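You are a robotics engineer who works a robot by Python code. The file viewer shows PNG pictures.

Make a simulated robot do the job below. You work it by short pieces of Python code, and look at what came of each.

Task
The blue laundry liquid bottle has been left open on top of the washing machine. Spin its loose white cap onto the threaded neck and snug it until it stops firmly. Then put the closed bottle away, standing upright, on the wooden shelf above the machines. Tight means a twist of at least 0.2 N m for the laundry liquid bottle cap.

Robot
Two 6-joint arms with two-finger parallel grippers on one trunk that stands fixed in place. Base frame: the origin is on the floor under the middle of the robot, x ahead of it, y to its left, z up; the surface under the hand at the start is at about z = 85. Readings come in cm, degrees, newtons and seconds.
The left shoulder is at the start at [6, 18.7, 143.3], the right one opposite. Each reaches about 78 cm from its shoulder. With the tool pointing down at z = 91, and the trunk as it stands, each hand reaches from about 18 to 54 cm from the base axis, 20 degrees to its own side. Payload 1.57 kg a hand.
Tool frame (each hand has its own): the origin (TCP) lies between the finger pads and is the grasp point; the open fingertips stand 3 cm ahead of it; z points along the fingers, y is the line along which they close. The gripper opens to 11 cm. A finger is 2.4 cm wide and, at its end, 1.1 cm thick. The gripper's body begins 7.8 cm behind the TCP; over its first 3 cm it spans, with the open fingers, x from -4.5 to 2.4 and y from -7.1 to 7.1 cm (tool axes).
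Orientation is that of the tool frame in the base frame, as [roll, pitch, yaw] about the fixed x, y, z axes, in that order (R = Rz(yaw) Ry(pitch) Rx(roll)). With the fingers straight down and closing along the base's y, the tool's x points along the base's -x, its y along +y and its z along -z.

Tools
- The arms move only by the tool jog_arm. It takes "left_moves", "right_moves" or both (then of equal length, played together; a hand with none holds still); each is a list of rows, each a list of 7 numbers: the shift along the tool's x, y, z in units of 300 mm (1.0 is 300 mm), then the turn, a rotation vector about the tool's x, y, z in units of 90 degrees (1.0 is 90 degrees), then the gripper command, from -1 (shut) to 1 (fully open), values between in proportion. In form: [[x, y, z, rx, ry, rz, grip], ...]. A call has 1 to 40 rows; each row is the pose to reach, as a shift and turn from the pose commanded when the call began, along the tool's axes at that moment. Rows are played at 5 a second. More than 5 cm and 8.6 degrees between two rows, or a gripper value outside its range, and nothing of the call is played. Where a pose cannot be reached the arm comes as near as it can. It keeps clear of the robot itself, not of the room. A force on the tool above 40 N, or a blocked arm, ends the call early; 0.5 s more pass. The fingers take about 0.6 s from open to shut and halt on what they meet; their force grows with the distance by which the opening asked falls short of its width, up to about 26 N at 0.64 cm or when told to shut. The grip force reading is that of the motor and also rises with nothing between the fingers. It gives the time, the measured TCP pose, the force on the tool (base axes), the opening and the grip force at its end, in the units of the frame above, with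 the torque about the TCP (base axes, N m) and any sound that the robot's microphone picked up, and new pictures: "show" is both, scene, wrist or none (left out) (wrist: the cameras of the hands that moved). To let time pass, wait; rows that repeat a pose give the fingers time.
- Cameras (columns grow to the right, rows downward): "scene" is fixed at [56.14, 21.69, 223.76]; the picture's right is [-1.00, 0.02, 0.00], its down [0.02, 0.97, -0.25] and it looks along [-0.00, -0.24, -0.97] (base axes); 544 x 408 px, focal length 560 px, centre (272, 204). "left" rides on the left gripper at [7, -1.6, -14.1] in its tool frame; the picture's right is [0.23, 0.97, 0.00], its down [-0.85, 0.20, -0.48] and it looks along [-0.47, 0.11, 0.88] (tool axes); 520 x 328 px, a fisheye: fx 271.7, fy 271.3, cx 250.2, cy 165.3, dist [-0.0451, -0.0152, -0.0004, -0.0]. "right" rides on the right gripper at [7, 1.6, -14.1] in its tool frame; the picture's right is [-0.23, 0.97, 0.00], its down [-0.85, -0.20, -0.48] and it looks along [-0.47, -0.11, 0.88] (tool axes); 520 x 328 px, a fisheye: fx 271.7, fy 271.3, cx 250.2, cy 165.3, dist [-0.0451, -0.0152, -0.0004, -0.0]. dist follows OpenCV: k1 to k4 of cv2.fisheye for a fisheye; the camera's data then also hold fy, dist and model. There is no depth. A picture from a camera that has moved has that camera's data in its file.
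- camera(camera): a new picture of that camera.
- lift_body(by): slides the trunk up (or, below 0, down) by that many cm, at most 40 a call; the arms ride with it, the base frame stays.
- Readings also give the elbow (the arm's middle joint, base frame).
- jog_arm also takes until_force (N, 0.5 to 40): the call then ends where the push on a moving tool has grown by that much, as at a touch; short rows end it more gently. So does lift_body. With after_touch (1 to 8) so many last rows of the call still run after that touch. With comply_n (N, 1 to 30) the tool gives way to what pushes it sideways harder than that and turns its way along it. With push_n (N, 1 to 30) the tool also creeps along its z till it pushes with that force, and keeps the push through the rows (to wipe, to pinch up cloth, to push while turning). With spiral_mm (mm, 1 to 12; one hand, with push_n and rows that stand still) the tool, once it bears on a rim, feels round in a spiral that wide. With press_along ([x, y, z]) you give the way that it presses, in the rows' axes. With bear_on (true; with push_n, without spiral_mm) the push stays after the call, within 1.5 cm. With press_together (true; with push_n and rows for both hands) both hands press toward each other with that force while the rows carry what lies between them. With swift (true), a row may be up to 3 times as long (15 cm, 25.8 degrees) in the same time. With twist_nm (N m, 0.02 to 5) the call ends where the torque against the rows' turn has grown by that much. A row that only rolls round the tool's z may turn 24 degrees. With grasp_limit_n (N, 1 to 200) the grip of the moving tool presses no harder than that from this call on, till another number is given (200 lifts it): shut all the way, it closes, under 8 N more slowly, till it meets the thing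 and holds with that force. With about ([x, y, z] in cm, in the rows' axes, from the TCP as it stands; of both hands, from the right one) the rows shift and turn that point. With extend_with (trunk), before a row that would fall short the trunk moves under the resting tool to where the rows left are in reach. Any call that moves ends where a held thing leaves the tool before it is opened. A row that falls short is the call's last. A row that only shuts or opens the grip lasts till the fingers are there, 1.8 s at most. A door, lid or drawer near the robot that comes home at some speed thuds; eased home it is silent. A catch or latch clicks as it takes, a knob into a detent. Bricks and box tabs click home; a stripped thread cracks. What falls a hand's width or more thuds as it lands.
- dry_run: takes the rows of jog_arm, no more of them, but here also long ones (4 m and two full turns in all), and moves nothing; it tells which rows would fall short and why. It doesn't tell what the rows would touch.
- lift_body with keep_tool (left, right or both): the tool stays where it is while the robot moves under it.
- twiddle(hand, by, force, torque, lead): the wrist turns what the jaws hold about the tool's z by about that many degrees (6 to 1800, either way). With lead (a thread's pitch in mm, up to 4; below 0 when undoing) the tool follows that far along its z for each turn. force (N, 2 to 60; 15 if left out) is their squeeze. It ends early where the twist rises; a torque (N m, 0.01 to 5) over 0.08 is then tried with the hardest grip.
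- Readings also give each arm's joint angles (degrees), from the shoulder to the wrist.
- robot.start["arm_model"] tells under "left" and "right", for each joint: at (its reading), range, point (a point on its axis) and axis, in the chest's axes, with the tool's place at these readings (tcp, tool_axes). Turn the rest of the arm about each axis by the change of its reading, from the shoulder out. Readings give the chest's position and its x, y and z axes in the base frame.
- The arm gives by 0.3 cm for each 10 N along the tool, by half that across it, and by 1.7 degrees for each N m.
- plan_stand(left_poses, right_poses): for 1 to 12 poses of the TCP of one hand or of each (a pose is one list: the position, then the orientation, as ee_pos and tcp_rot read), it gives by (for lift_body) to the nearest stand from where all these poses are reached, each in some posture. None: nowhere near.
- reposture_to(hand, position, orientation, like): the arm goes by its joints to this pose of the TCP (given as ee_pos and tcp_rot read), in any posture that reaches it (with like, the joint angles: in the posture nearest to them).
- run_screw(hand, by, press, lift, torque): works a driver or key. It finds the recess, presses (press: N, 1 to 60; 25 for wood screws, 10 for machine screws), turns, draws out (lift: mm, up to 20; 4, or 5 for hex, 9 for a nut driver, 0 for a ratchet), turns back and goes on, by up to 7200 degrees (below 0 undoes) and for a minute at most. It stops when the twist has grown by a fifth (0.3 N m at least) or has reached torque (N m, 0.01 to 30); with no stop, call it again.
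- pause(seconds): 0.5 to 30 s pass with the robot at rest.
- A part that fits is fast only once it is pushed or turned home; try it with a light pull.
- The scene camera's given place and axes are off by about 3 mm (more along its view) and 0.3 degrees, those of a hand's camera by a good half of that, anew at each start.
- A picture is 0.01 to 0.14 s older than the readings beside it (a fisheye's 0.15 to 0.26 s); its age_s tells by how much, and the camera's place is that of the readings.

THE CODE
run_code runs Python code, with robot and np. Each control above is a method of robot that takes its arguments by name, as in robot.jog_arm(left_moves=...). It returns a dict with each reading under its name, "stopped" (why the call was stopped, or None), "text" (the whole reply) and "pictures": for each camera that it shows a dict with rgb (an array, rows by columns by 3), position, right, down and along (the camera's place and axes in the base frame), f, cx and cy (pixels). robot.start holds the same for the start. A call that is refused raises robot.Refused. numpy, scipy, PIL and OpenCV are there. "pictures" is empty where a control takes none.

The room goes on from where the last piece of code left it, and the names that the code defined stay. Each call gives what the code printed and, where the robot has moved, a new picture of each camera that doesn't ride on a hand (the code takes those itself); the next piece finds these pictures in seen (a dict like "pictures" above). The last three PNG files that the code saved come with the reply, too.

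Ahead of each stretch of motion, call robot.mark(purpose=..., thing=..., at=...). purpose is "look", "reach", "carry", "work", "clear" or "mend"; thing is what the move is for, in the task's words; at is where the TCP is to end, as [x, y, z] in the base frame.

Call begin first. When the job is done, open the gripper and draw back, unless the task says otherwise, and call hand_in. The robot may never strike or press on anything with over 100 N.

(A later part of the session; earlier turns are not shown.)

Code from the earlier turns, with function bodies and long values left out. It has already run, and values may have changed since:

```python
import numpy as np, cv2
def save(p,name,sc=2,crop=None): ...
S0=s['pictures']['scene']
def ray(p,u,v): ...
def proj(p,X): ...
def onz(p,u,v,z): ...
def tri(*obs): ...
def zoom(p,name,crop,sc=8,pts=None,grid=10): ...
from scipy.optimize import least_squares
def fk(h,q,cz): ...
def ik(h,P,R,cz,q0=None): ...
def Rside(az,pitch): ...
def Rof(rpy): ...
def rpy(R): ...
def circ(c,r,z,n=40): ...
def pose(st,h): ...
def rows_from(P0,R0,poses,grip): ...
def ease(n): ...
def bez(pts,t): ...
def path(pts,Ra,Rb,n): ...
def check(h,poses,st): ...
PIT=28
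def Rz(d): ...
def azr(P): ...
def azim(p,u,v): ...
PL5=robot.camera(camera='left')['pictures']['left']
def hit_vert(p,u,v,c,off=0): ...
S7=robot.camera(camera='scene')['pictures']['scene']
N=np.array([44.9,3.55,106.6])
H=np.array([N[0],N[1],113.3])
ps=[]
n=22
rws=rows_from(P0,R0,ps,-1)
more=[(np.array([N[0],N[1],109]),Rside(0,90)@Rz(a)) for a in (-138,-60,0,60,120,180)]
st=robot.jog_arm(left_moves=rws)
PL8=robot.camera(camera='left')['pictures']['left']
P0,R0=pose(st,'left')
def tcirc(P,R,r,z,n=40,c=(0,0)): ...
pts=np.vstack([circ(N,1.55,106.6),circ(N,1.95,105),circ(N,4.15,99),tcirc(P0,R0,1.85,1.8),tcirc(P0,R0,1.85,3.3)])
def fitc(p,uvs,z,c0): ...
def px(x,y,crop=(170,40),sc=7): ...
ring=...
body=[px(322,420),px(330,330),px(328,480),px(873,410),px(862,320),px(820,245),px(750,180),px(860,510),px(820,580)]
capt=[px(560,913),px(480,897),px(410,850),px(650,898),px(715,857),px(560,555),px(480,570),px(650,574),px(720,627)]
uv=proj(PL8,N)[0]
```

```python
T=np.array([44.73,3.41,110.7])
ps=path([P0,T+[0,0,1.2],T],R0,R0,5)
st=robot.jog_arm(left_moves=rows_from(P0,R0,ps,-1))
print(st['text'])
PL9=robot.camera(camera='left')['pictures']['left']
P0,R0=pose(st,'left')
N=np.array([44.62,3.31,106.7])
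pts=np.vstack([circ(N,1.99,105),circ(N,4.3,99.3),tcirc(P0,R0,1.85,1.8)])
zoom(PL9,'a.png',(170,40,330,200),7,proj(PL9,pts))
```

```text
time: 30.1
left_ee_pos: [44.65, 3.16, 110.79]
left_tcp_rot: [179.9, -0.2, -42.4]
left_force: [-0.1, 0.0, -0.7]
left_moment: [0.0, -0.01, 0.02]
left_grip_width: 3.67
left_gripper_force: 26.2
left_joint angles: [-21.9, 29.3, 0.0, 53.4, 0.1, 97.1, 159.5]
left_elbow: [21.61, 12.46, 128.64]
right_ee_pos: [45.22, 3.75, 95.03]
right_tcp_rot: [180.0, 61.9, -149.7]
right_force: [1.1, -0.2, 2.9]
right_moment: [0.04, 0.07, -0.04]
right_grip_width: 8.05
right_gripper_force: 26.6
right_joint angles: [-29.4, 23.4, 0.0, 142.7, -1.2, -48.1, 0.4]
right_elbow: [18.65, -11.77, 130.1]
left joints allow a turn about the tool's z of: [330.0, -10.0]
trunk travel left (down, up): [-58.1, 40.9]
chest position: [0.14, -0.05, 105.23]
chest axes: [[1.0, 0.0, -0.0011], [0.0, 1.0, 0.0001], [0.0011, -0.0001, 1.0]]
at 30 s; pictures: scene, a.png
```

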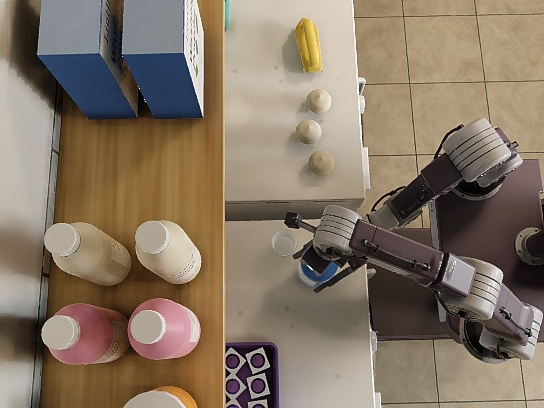

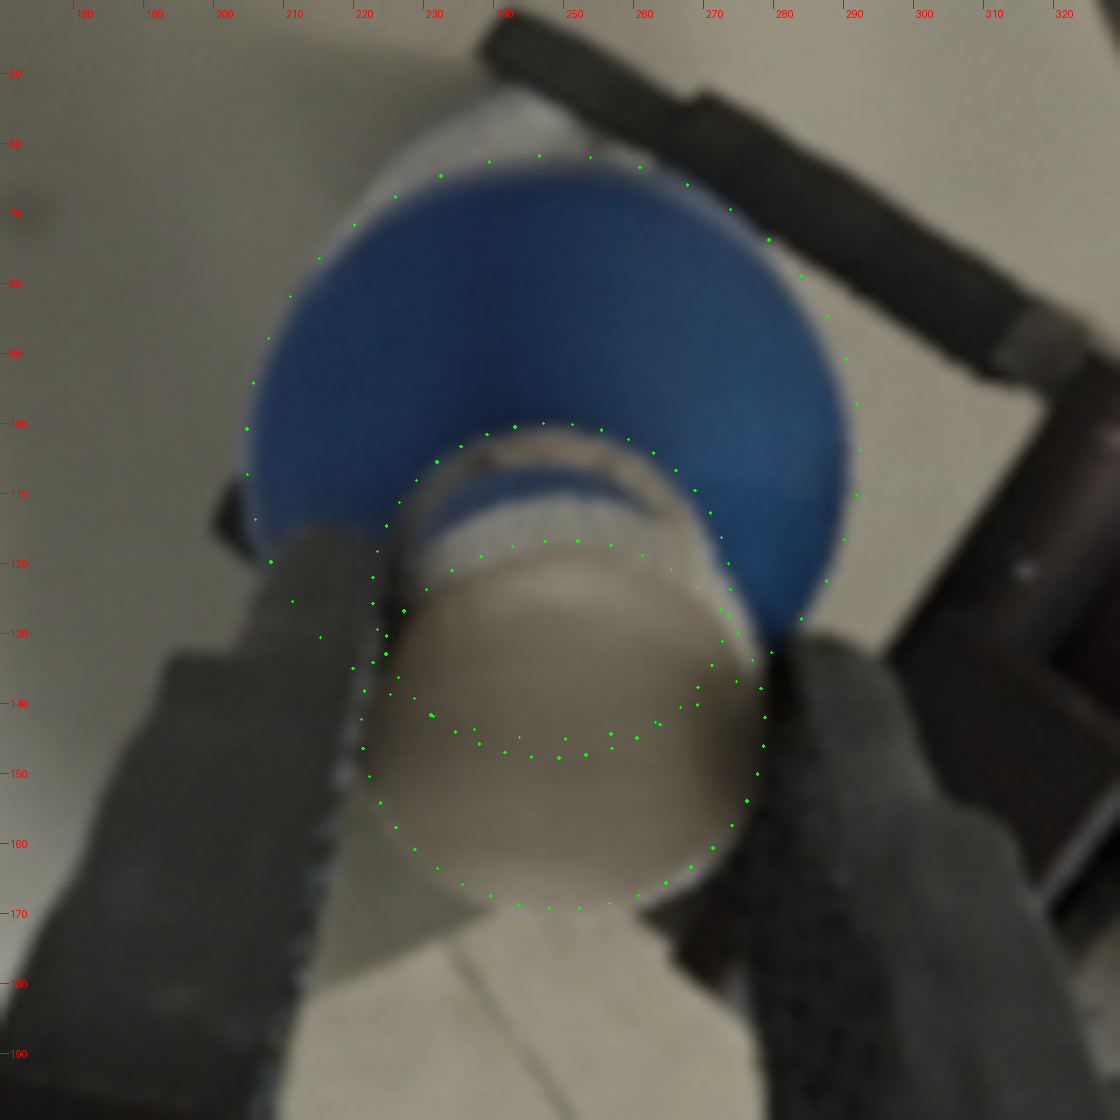

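```python
c=robot.camera(camera='left');PL10=c['pictures']['left'];print(c.keys(),PL9['position'],PL10['position'],P0+R0@np.array([7,-1.6,-14.1]))
ring=[px(386,525),px(400,500),px(437,462),px(487,436),px(545,426),px(600,432),px(652,454),px(694,494),px(716,535)]
print('ring',fitc(PL9,ring,105.0,N))
body=[px(243,440),px(262,340),px(250,510),px(852,450),px(843,360),px(800,280),px(740,215),px(838,540),px(800,612)]
print('body',fitc(PL9,body,99.3,N))
print('cap',fitc(PL9,capt,P0[2]-1.78,N),P0)
zoom(PL10,'a.png',(170,40,330,200),7)
```

```text
dict_keys(['stopped', 'text', 'taken', 'pictures']) [ 50.81  -0.27 124.88] [ 50.81  -0.27 124.88] [ 50.88  -0.33 124.91]
ring (array([44.62,  3.34,  1.98]), np.float64(0.014776835050313242))
body (array([44.7 ,  3.34,  4.29]), np.float64(0.03821705171839529))
cap (array([44.56,  3.19,  1.82]), np.float64(0.035762040611449164)) [ 44.65   3.16 110.79]
at 30 s; pictures: a.png
```

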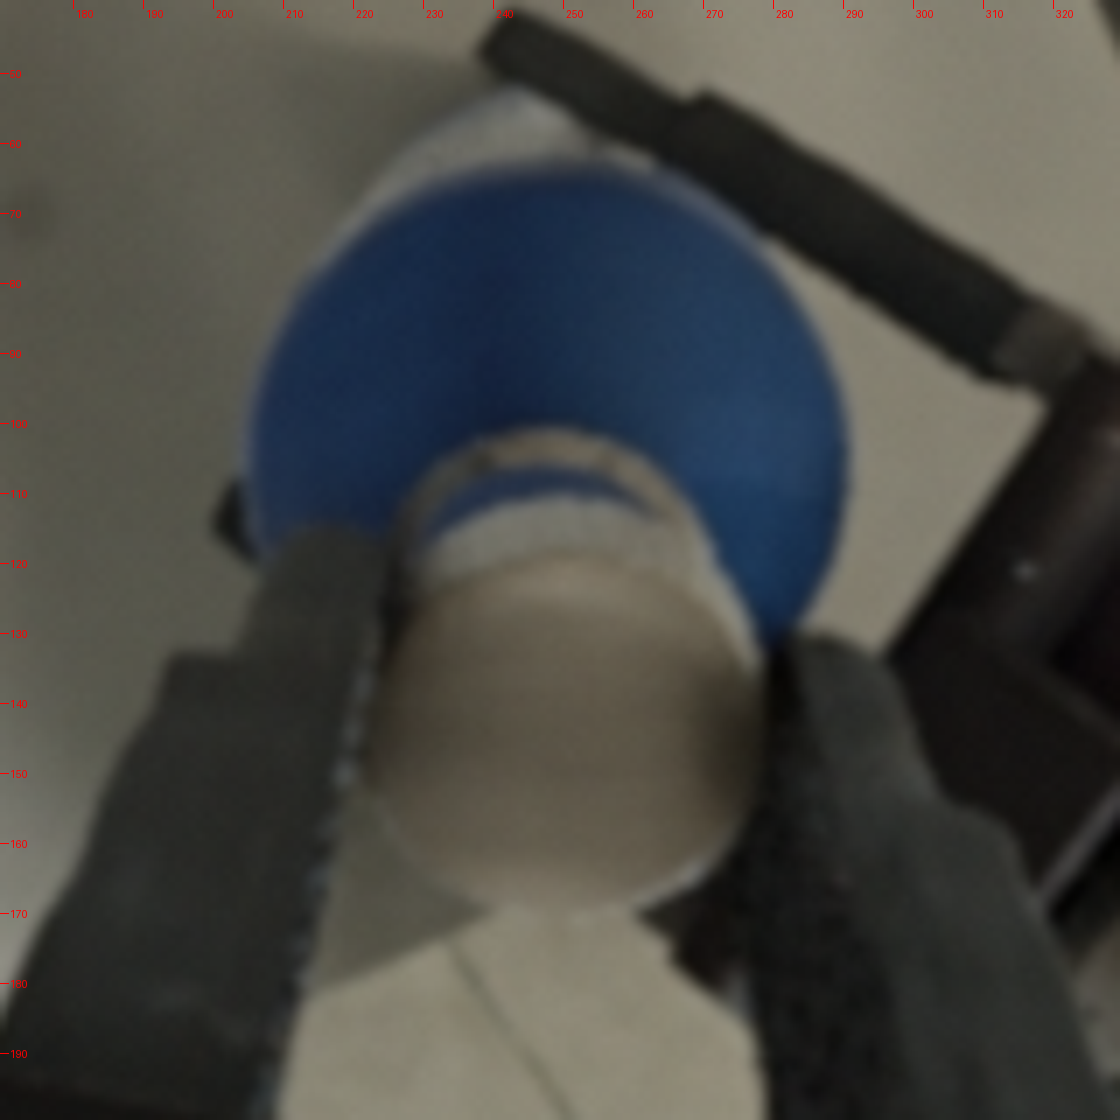

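```python
ps=[(P0+[0.06,0.15,-d],R0) for d in np.arange(0.3,2.45,0.2)]
st=robot.jog_arm(left_moves=rows_from(P0,R0,ps,-1),until_force=4)
print(st['text'])
PL11=robot.camera(camera='left')['pictures']['left']
zoom(PL11,'a.png',(170,40,330,200),7)
```

```text
time: 32.6
left_ee_pos: [44.65, 3.46, 108.95]
left_tcp_rot: [179.9, -0.1, -42.4]
left_force: [0.0, 0.3, -0.8]
left_moment: [0.03, 0.04, -0.02]
left_grip_width: 3.67
left_gripper_force: 25.8
left_joint angles: [-21.6, 28.2, 0.0, 59.0, 0.1, 92.6, 159.2]
left_elbow: [21.52, 12.66, 128.74]
right_ee_pos: [45.19, 3.74, 95.03]
right_tcp_rot: [179.9, 61.9, -149.7]
right_force: [-1.4, -0.4, -3.2]
right_moment: [0.04, -0.05, 0.01]
right_grip_width: 8.05
right_gripper_force: 25.4
right_joint angles: [-29.4, 23.3, 0.0, 142.7, -1.2, -47.9, 0.3]
right_elbow: [18.6, -11.47, 129.95]
left joints allow a turn about the tool's z of: [330.0, -10.0]
trunk travel left (down, up): [-58.1, 40.9]
chest position: [0.15, -0.04, 105.22]
chest axes: [[1.0, 0.0, -0.0012], [0.0, 1.0, 0.0], [0.0012, 0.0, 1.0]]
stopped in row 10 (left hand): the force on the tool changed by as much as was asked; the commanded pose now lies on the row's line, as far along as the tool got
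at 33 s; pictures: scene, a.png
```

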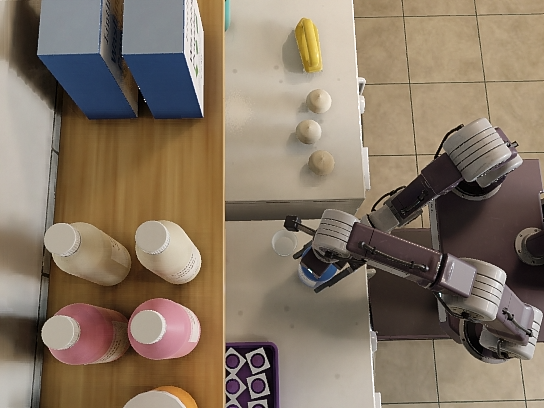

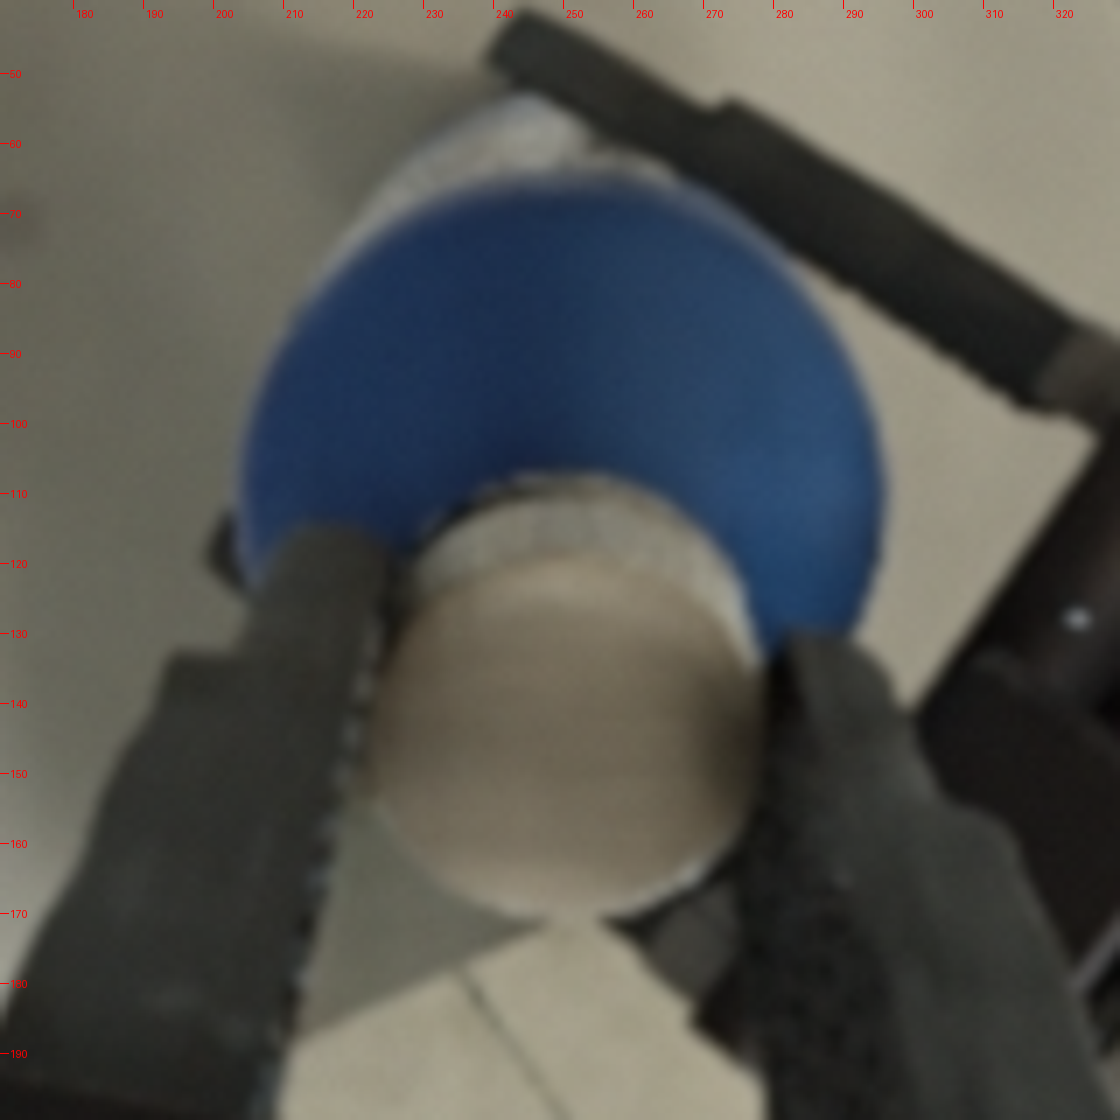

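```python
P0,R0=pose(st,'left');Pseat,Rseat=P0,R0;j7_0=st['left_joint angles'][6]
robot.mark(purpose="work",thing="white cap",at=[float(P0[0]),float(P0[1]),float(P0[2]-0.3)])
ang=list(np.cumsum([6,10]+[13]*15+[6]*19));print(ang[-1],len(ang))
st=robot.jog_arm(left_moves=[[0,0,0,0,0,float(a)/90,-1] for a in ang],push_n=5,twist_nm=0.18)
print(st['text'])
PL12=robot.camera(camera='left')['pictures']['left']
zoom(PL12,'a.png',(170,40,330,200),7);save(PL12,'l.png')
```

```text
325 36
time: 38.2
left_ee_pos: [44.68, 3.44, 108.76]
left_tcp_rot: [-180.0, -0.1, 62.8]
left_force: [0.8, 0.2, 1.1]
left_moment: [0.04, -0.05, -0.23]
left_grip_width: 3.67
left_gripper_force: 25.9
left_joint angles: [-21.8, 28.3, 0.0, 59.4, -0.1, 92.2, -95.4]
left_elbow: [21.1, 12.47, 128.62]
right_ee_pos: [45.4, 3.83, 95.09]
right_tcp_rot: [179.9, 61.9, -149.6]
right_force: [-1.6, 0.2, -5.6]
right_moment: [0.01, -0.05, 0.23]
right_grip_width: 8.05
right_gripper_force: 25.9
right_joint angles: [-29.3, 23.4, 0.0, 142.7, -1.4, -48.0, 0.4]
right_elbow: [18.83, -11.76, 130.2]
left joints allow a turn about the tool's z of: [70.0, -260.0]
trunk travel left (down, up): [-58.1, 40.9]
chest position: [0.2, 0.06, 105.25]
chest axes: [[1.0, 0.0, -0.0018], [0.0, 1.0, 0.0], [0.0018, 0.0, 1.0]]
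stopped in row 26 (left hand): the torque grew by the amount asked; the commanded pose is now the measured one
at 38 s; pictures: scene, a.png, l.png
```

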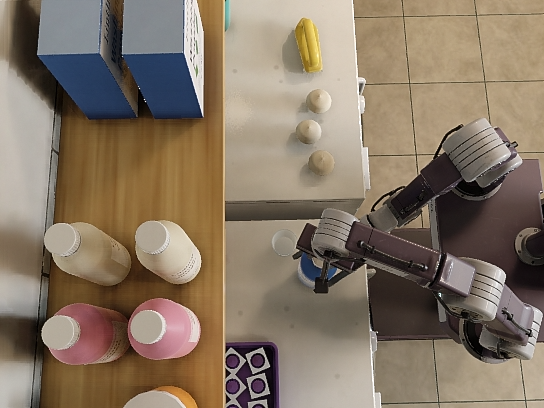

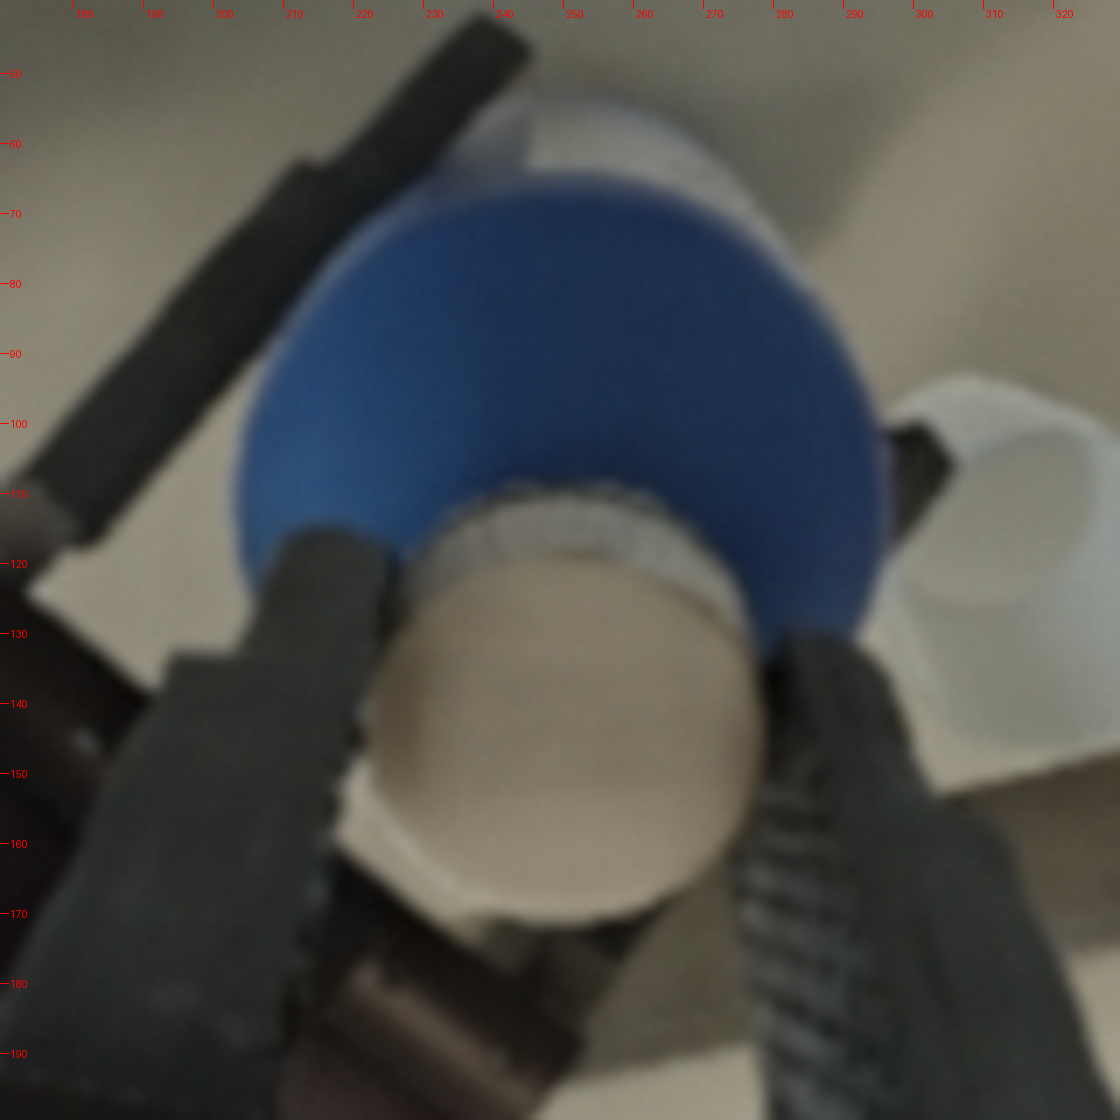

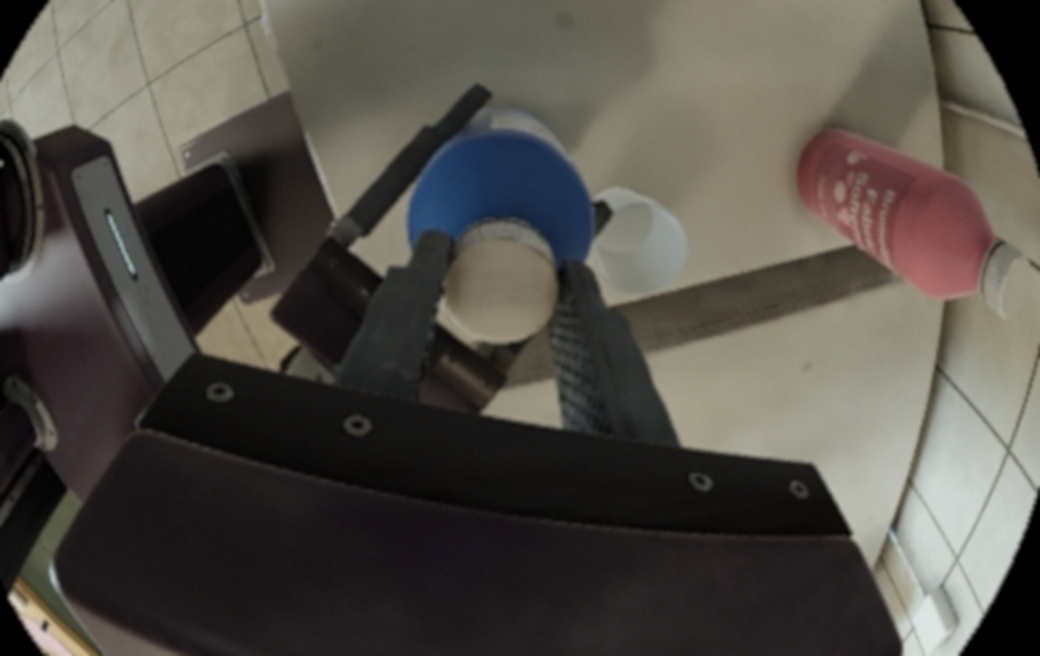

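```python
ang=[1,2,3,4,5]
st=robot.jog_arm(left_moves=[[0,0,0,0,0,float(a)/90,-1] for a in ang],twist_nm=0.75)
print(st['text'])
PL13=robot.camera(camera='left')['pictures']['left']
zoom(PL13,'a.png',(170,40,330,200),7)
```

```text
time: 39.7
left_ee_pos: [44.7, 3.34, 108.81]
left_tcp_rot: [179.7, 0.0, 58.5]
left_force: [1.3, -1.3, -0.3]
left_moment: [0.01, -0.04, 0.26]
left_grip_width: 3.67
left_gripper_force: 26.0
left_joint angles: [-21.8, 27.9, 0.0, 60.0, 0.0, 91.7, -99.8]
left_elbow: [21.49, 12.57, 128.69]
right_ee_pos: [45.36, 3.78, 95.1]
right_tcp_rot: [-179.6, 61.8, -149.7]
right_force: [-0.7, -0.7, -5.8]
right_moment: [-0.07, -0.11, -0.29]
right_grip_width: 8.05
right_gripper_force: 25.4
right_joint angles: [-29.7, 23.3, 0.0, 142.8, -0.2, -48.1, -0.2]
right_elbow: [18.45, -11.55, 130.37]
left joints allow a turn about the tool's z of: [70.0, -270.0]
trunk travel left (down, up): [-58.1, 40.9]
chest position: [0.19, 0.07, 105.26]
chest axes: [[1.0, 0.0, -0.0016], [0.0, 1.0, -0.0001], [0.0016, 0.0001, 1.0]]
at 40 s; pictures: scene, a.png
```

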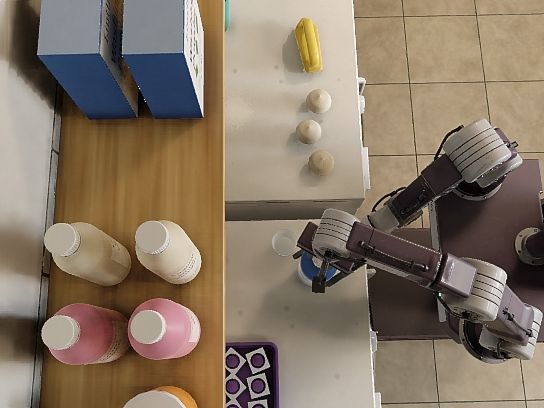

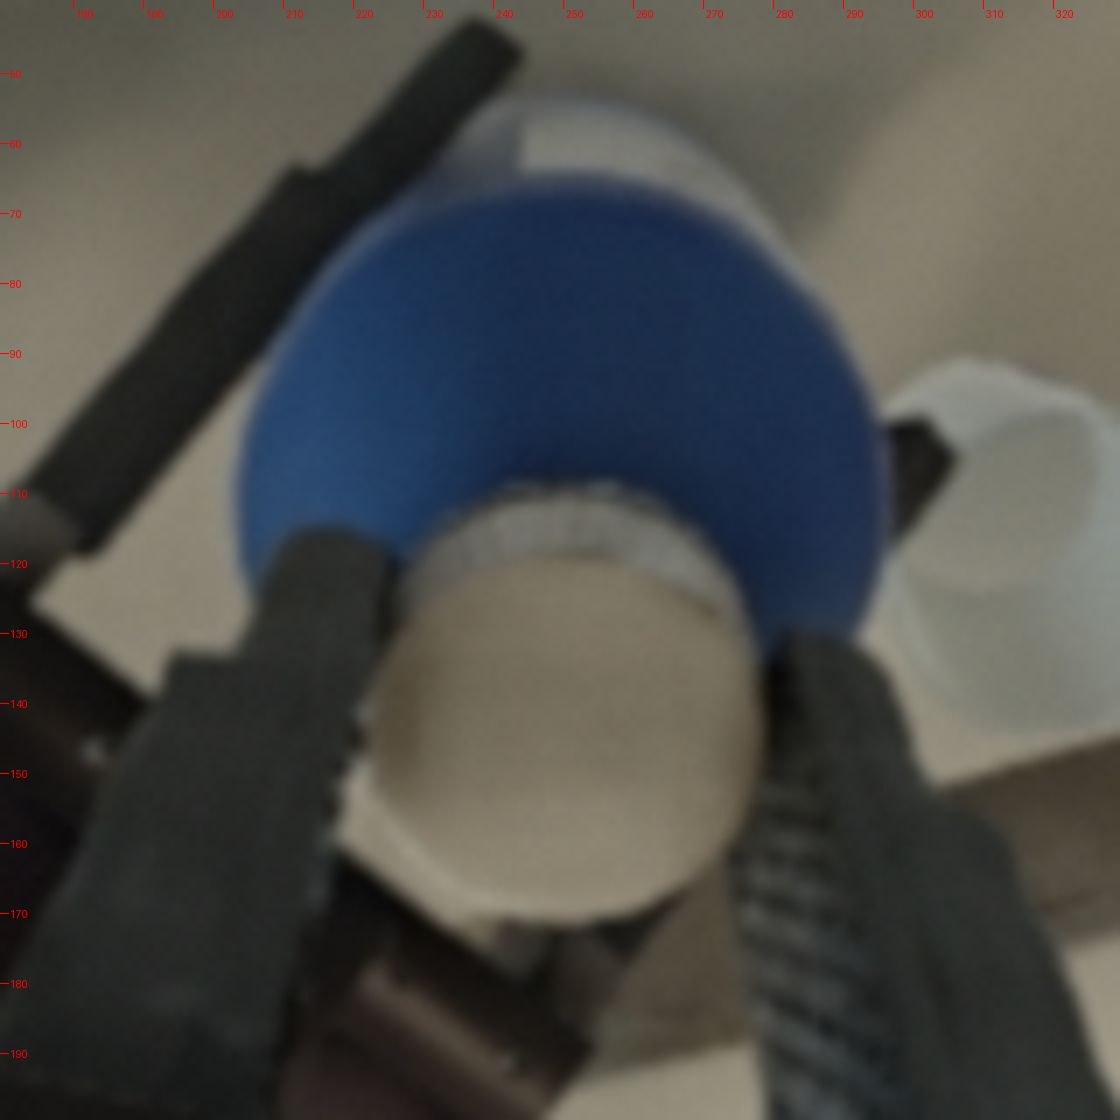

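```python
ang=np.arange(1,11)*1.0
st=robot.jog_arm(left_moves=[[0,0,0,0,0,float(a)/90,-1] for a in ang],twist_nm=0.25)
print(st['text'])
PL14=robot.camera(camera='left')['pictures']['left']
zoom(PL14,'a.png',(170,40,330,200),7)
```

```text
time: 41.9
left_ee_pos: [44.75, 3.37, 108.79]
left_tcp_rot: [179.8, 0.2, 48.4]
left_force: [1.0, -1.5, -1.2]
left_moment: [-0.12, -0.07, 0.38]
left_grip_width: 3.67
left_gripper_force: 26.0
left_joint angles: [-21.6, 28.1, 0.0, 59.8, 0.2, 91.9, -110.1]
left_elbow: [21.56, 12.66, 128.96]
right_ee_pos: [45.36, 3.57, 95.18]
right_tcp_rot: [-179.3, 61.7, -149.6]
right_force: [-1.1, 1.1, -6.0]
right_moment: [-0.12, -0.04, -0.39]
right_grip_width: 8.05
right_gripper_force: 25.3
right_joint angles: [-29.9, 23.2, 0.0, 142.7, 0.3, -47.7, -0.4]
right_elbow: [18.5, -11.89, 130.21]
left joints allow a turn about the tool's z of: [60.0, -280.0]
trunk travel left (down, up): [-58.1, 40.9]
chest position: [0.19, 0.07, 105.26]
chest axes: [[1.0, 0.0, -0.0017], [0.0, 1.0, -0.0001], [0.0017, 0.0001, 1.0]]
at 42 s; pictures: scene, a.png
```

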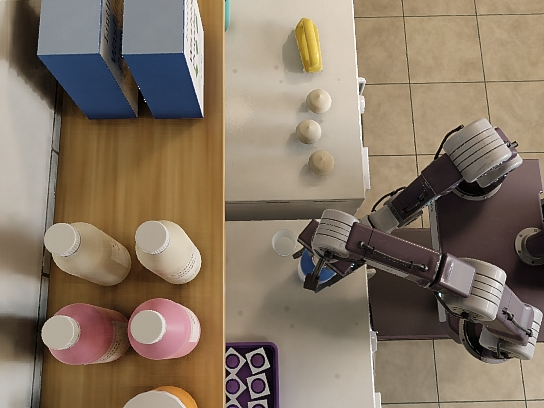

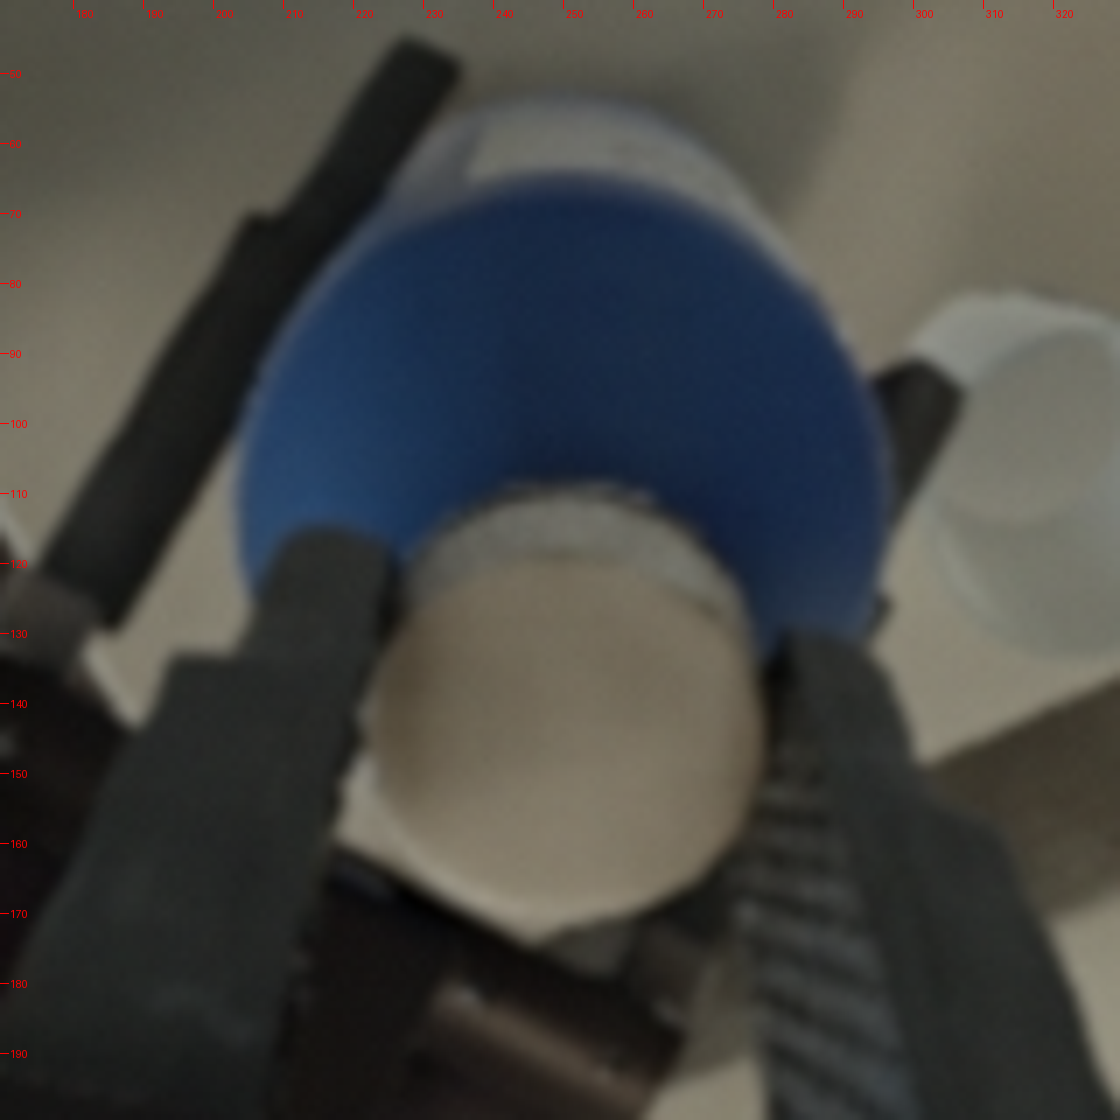

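```python
P0,R0=pose(st,'left')
E=np.array([35,22,114.0]);g7=2*7/11-1
ps=[(P0,R0)]+path([P0,P0+[0,0,5.5],P0+[-1,1.5,5.5],E],R0,R0,11)
check('left',ps,st)
rws=rows_from(P0,R0,ps,g7)
d=robot.dry_run(left_moves=rws)['text'];print(d)
if d.startswith('every'):
    robot.mark(purpose="clear",thing="white cap",at=[float(x) for x in E])
    st=robot.jog_arm(left_moves=rws)
    print(st['text'])
    PL15=robot.camera(camera='left')['pictures']['left'];save(PL15,'l.png')
    S15=robot.camera(camera='scene')['pictures']['scene'];zoom(S15,'a.png',(255,200,405,340),7)
    PR15=robot.camera(camera='right')['pictures']['right'];save(PR15,'r.png')
```

```text
[ 44.75   3.37 108.79] [ -22.   29.    0.   58.    0.   93. -110.] 0.0 cam [ 48.2    9.74 122.86]
[ 44.74   3.38 109.53] [ -22.   29.    0.   56.    0.   95. -110.] 0.0 cam [ 48.19   9.75 123.6 ]
[ 44.69   3.46 110.55] [ -21.   30.    0.   53.    0.   97. -110.] 0.0 cam [ 48.14   9.83 124.61]
[ 44.55   3.72 111.62] [ -21.   30.    0.   50.    0.  100. -110.] 0.0 cam [ 47.99  10.08 125.69]
[ 44.21   4.31 112.57] [ -21.   29.    0.   49.    0.  102. -111.] 0.0 cam [ 47.66  10.68 126.64]
[ 43.59   5.44 113.3 ] [ -19.   27.    0.   51.    0.  102. -112.] 0.0 cam [ 47.04  11.81 127.37]
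[ 42.62   7.26 113.77] [ -17.   23.    0.   56.    0.  101. -114.] 0.0 cam [ 46.07  13.63 127.84]
[ 41.28   9.83 114.02] [ -14.   18.    0.   64.    0.   98. -117.] 0.0 cam [ 44.72  16.19 128.08]
[ 39.62  13.01 114.1 ] [ -10.   13.    0.   71.    0.   96. -122.] 0.0 cam [ 43.07  19.37 128.17]
[ 37.83  16.47 114.08] [  -4.    8.    0.   78.    0.   95. -128.] 0.0 cam [ 41.28  22.84 128.15]
[ 36.18  19.69 114.04] [   2.    4.    0.   82.    0.   94. -134.] 0.0 cam [ 39.63  26.06 128.11]
[ 35.  22. 114.] [   7.    2.    0.   85.    0.   93. -138.] 0.0 cam [ 38.45  28.37 128.07]
every row is in reach
time: 45.4
left_ee_pos: [35.06, 22.19, 114.15]
left_tcp_rot: [179.9, 0.0, 48.4]
left_force: [-0.2, 0.2, -0.4]
left_moment: [0.03, 0.01, 0.02]
left_grip_width: 6.96
left_gripper_force: 0.0
left_joint angles: [6.7, 1.5, 0.0, 85.4, 0.0, 92.9, -138.4]
left_elbow: [10.03, 19.23, 133.71]
right_ee_pos: [45.2, 3.84, 95.18]
right_tcp_rot: [180.0, 61.9, -149.9]
right_force: [-1.0, -0.8, -5.6]
right_moment: [0.02, -0.03, -0.02]
right_grip_width: 8.05
right_gripper_force: 26.0
right_joint angles: [-29.7, 23.4, 0.0, 142.6, -0.4, -47.9, 0.1]
right_elbow: [18.75, -11.6, 130.1]
left joints allow a turn about the tool's z of: [30.0, -310.0]
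trunk travel left (down, up): [-58.1, 40.9]
chest position: [0.16, 0.1, 105.26]
chest axes: [[1.0, 0.0, -0.0014], [0.0, 1.0, -0.0004], [0.0014, 0.0004, 1.0]]
at 45 s; pictures: scene, l.png, a.png, r.png
```

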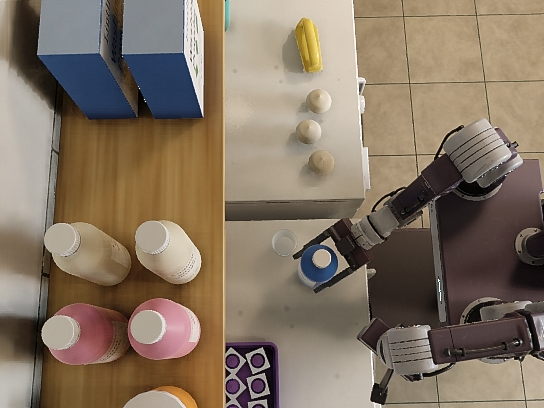

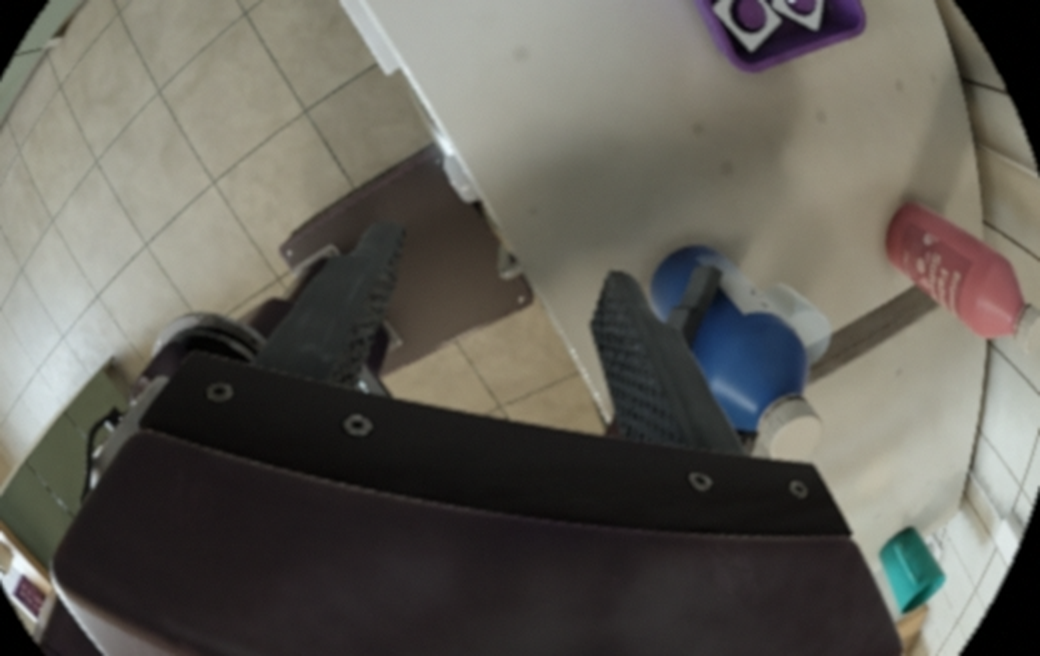

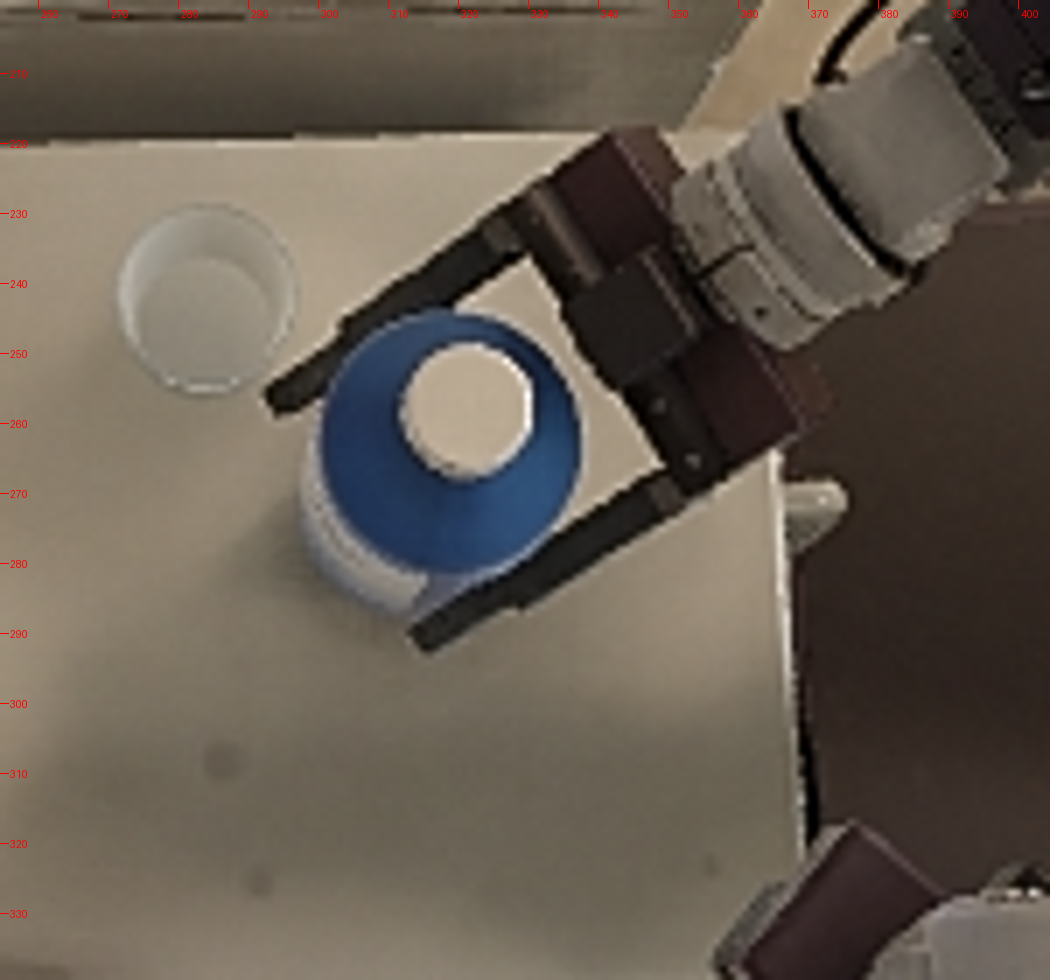

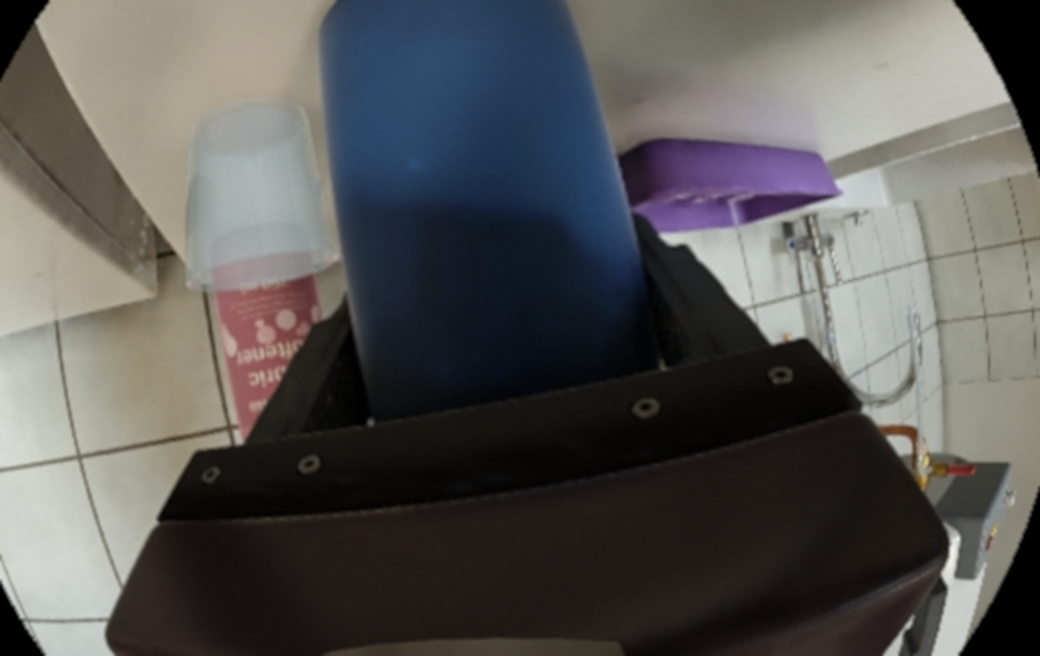

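```python
zoom(PL15,'b.png',(350,175,430,245),12)
F=np.array([71.3,-5.3,147.7])
robot.mark(purpose="carry",thing="blue laundry liquid bottle",at=[float(x) for x in F])
st=robot.lift_body(by=40)
print(st['text'])
PR16=robot.camera(camera='right')['pictures']['right']
edge=np.array([[63.2,y,z] for y in np.arange(-50,48,2) for z in (137.6,135.5)])
zoom(PR16,'r.png',(0,0,520,328),3,proj(PR16,edge),grid=20)
P0,R0=pose(st,'right')
ps=[]
for t in ease(20):
    P=bez([P0,P0+[1,-2,12],[50,-6,157],[66,-6.3,153],F+[0,0,5.5],F+[0,0,1.6]],t)
    ps.append((P,Rside(azr(P),PIT)))
check('right',ps,st)
rws=rows_from(P0,R0,ps,-1)
print(robot.dry_run(right_moves=rws+rows_from(P0,R0,[(F-[0,0,.5],ps[-1][1])],-1))['text'])
```

```text
time: 50.8
left_ee_pos: [35.01, 22.18, 153.94]
left_tcp_rot: [-180.0, 0.0, 48.4]
left_force: [-0.6, -0.7, -0.4]
left_moment: [-0.01, -0.03, -0.01]
left_grip_width: 6.96
left_gripper_force: 0.1
left_joint angles: [6.6, 1.4, 0.0, 85.6, 0.0, 92.9, -138.3]
left_elbow: [9.94, 19.54, 173.58]
right_ee_pos: [45.29, 3.82, 134.94]
right_tcp_rot: [180.0, 61.9, -149.9]
right_force: [0.2, -0.5, -5.9]
right_moment: [-0.03, -0.04, -0.03]
right_grip_width: 8.05
right_gripper_force: 25.6
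right_joint angles: [-29.7, 23.5, 0.0, 142.6, -0.4, -48.0, 0.1]
right_elbow: [18.61, -11.48, 170.22]
trunk travel left (down, up): [-98.1, 0.9]
chest position: [0.24, 0.11, 145.26]
chest axes: [[1.0, 0.0, -0.0013], [0.0, 1.0, -0.0006], [0.0013, 0.0006, 1.0]]
[ 45.42   3.57 136.26] [-29.  21.   0. 142.  -0. -45.   0.] 0.0 cam [ 30.93  -2.79 136.7 ]
[ 45.65   3.14 138.06] [-29.  17.   0. 142.  -0. -40.   0.] 0.0 cam [ 31.09  -3.06 138.5 ]
[ 46.04   2.5  140.21] [-28.  12.   0. 140.  -0. -34.   0.] 0.0 cam [ 31.39  -3.45 140.65]
[ 46.69   1.66 142.56] [-27.   8.   0. 138.  -0. -28.   0.] 0.0 cam [ 31.9   -3.96 143.  ]
[ 47.66   0.63 144.95] [-25.   5.   0. 135.  -0. -22.   0.] 0.0 cam [ 32.71  -4.55 145.39]
[ 49.03  -0.5  147.2 ] [-23.   3.   0. 131.  -0. -16.   0.] 0.0 cam [ 33.91  -5.16 147.64]
[ 50.83  -1.66 149.18] [-21.   3.   0. 126.  -0. -10.   0.] 0.0 cam [ 35.55  -5.76 149.62]
[ 53.03  -2.74 150.77] [-19.   4.   0. 120.  -0.  -6.   0.] 0.0 cam [ 37.61  -6.29 151.21]
[ 55.55  -3.68 151.93] [-17.   7.   0. 113.  -0.  -2.   0.] 0.0 cam [ 40.03  -6.72 152.37]
[ 58.27  -4.43 152.65] [-15.  11.   0. 106.   0.   1.  -0.] 0.0 cam [ 42.67  -7.04 153.09]
[ 61.    -4.97 152.99] [-14.  16.   0.  99.  -0.   4.  -0.] 0.0 cam [ 45.35  -7.23 153.43]
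[ 63.59  -5.3  153.01] [-13.  20.   0.  92.  -0.   6.   0.] 0.0 cam [ 47.9   -7.31 153.45]
[ 65.88  -5.47 152.79] [-12.  25.   0.  85.  -0.   8.   0.] 0.0 cam [ 50.17  -7.3  153.23]
[ 67.77  -5.51 152.41] [-12.  29.   0.  79.  -0.  10.   0.] 0.0 cam [ 52.05  -7.24 152.85]
[ 69.21  -5.48 151.93] [-12.  32.   0.  75.  -0.  11.   0.] 0.0 cam [ 53.48  -7.14 152.37]
[ 70.2   -5.42 151.38] [-12.  35.   0.  72.  -0.  12.   0.] 0.0 cam [ 54.47  -7.05 151.82]
[ 70.82  -5.37 150.8 ] [-12.  36.   0.  70.  -0.  12.   0.] 0.0 cam [ 55.08  -6.97 151.24]
[ 71.14  -5.32 150.23] [-12.  37.   0.  70.  -0.  11.   0.] 0.0 cam [ 55.41  -6.92 150.67]
[ 71.27  -5.3  149.71] [-12.  38.   0.  70.  -0.  10.   0.] 0.0 cam [ 55.54  -6.9  150.15]
[ 71.3  -5.3 149.3] [-12.  38.   0.  70.  -0.  10.   0.] 0.0 cam [ 55.56  -6.9  149.74]
every row is in reach
at 51 s; pictures: scene, b.png, r.png
```

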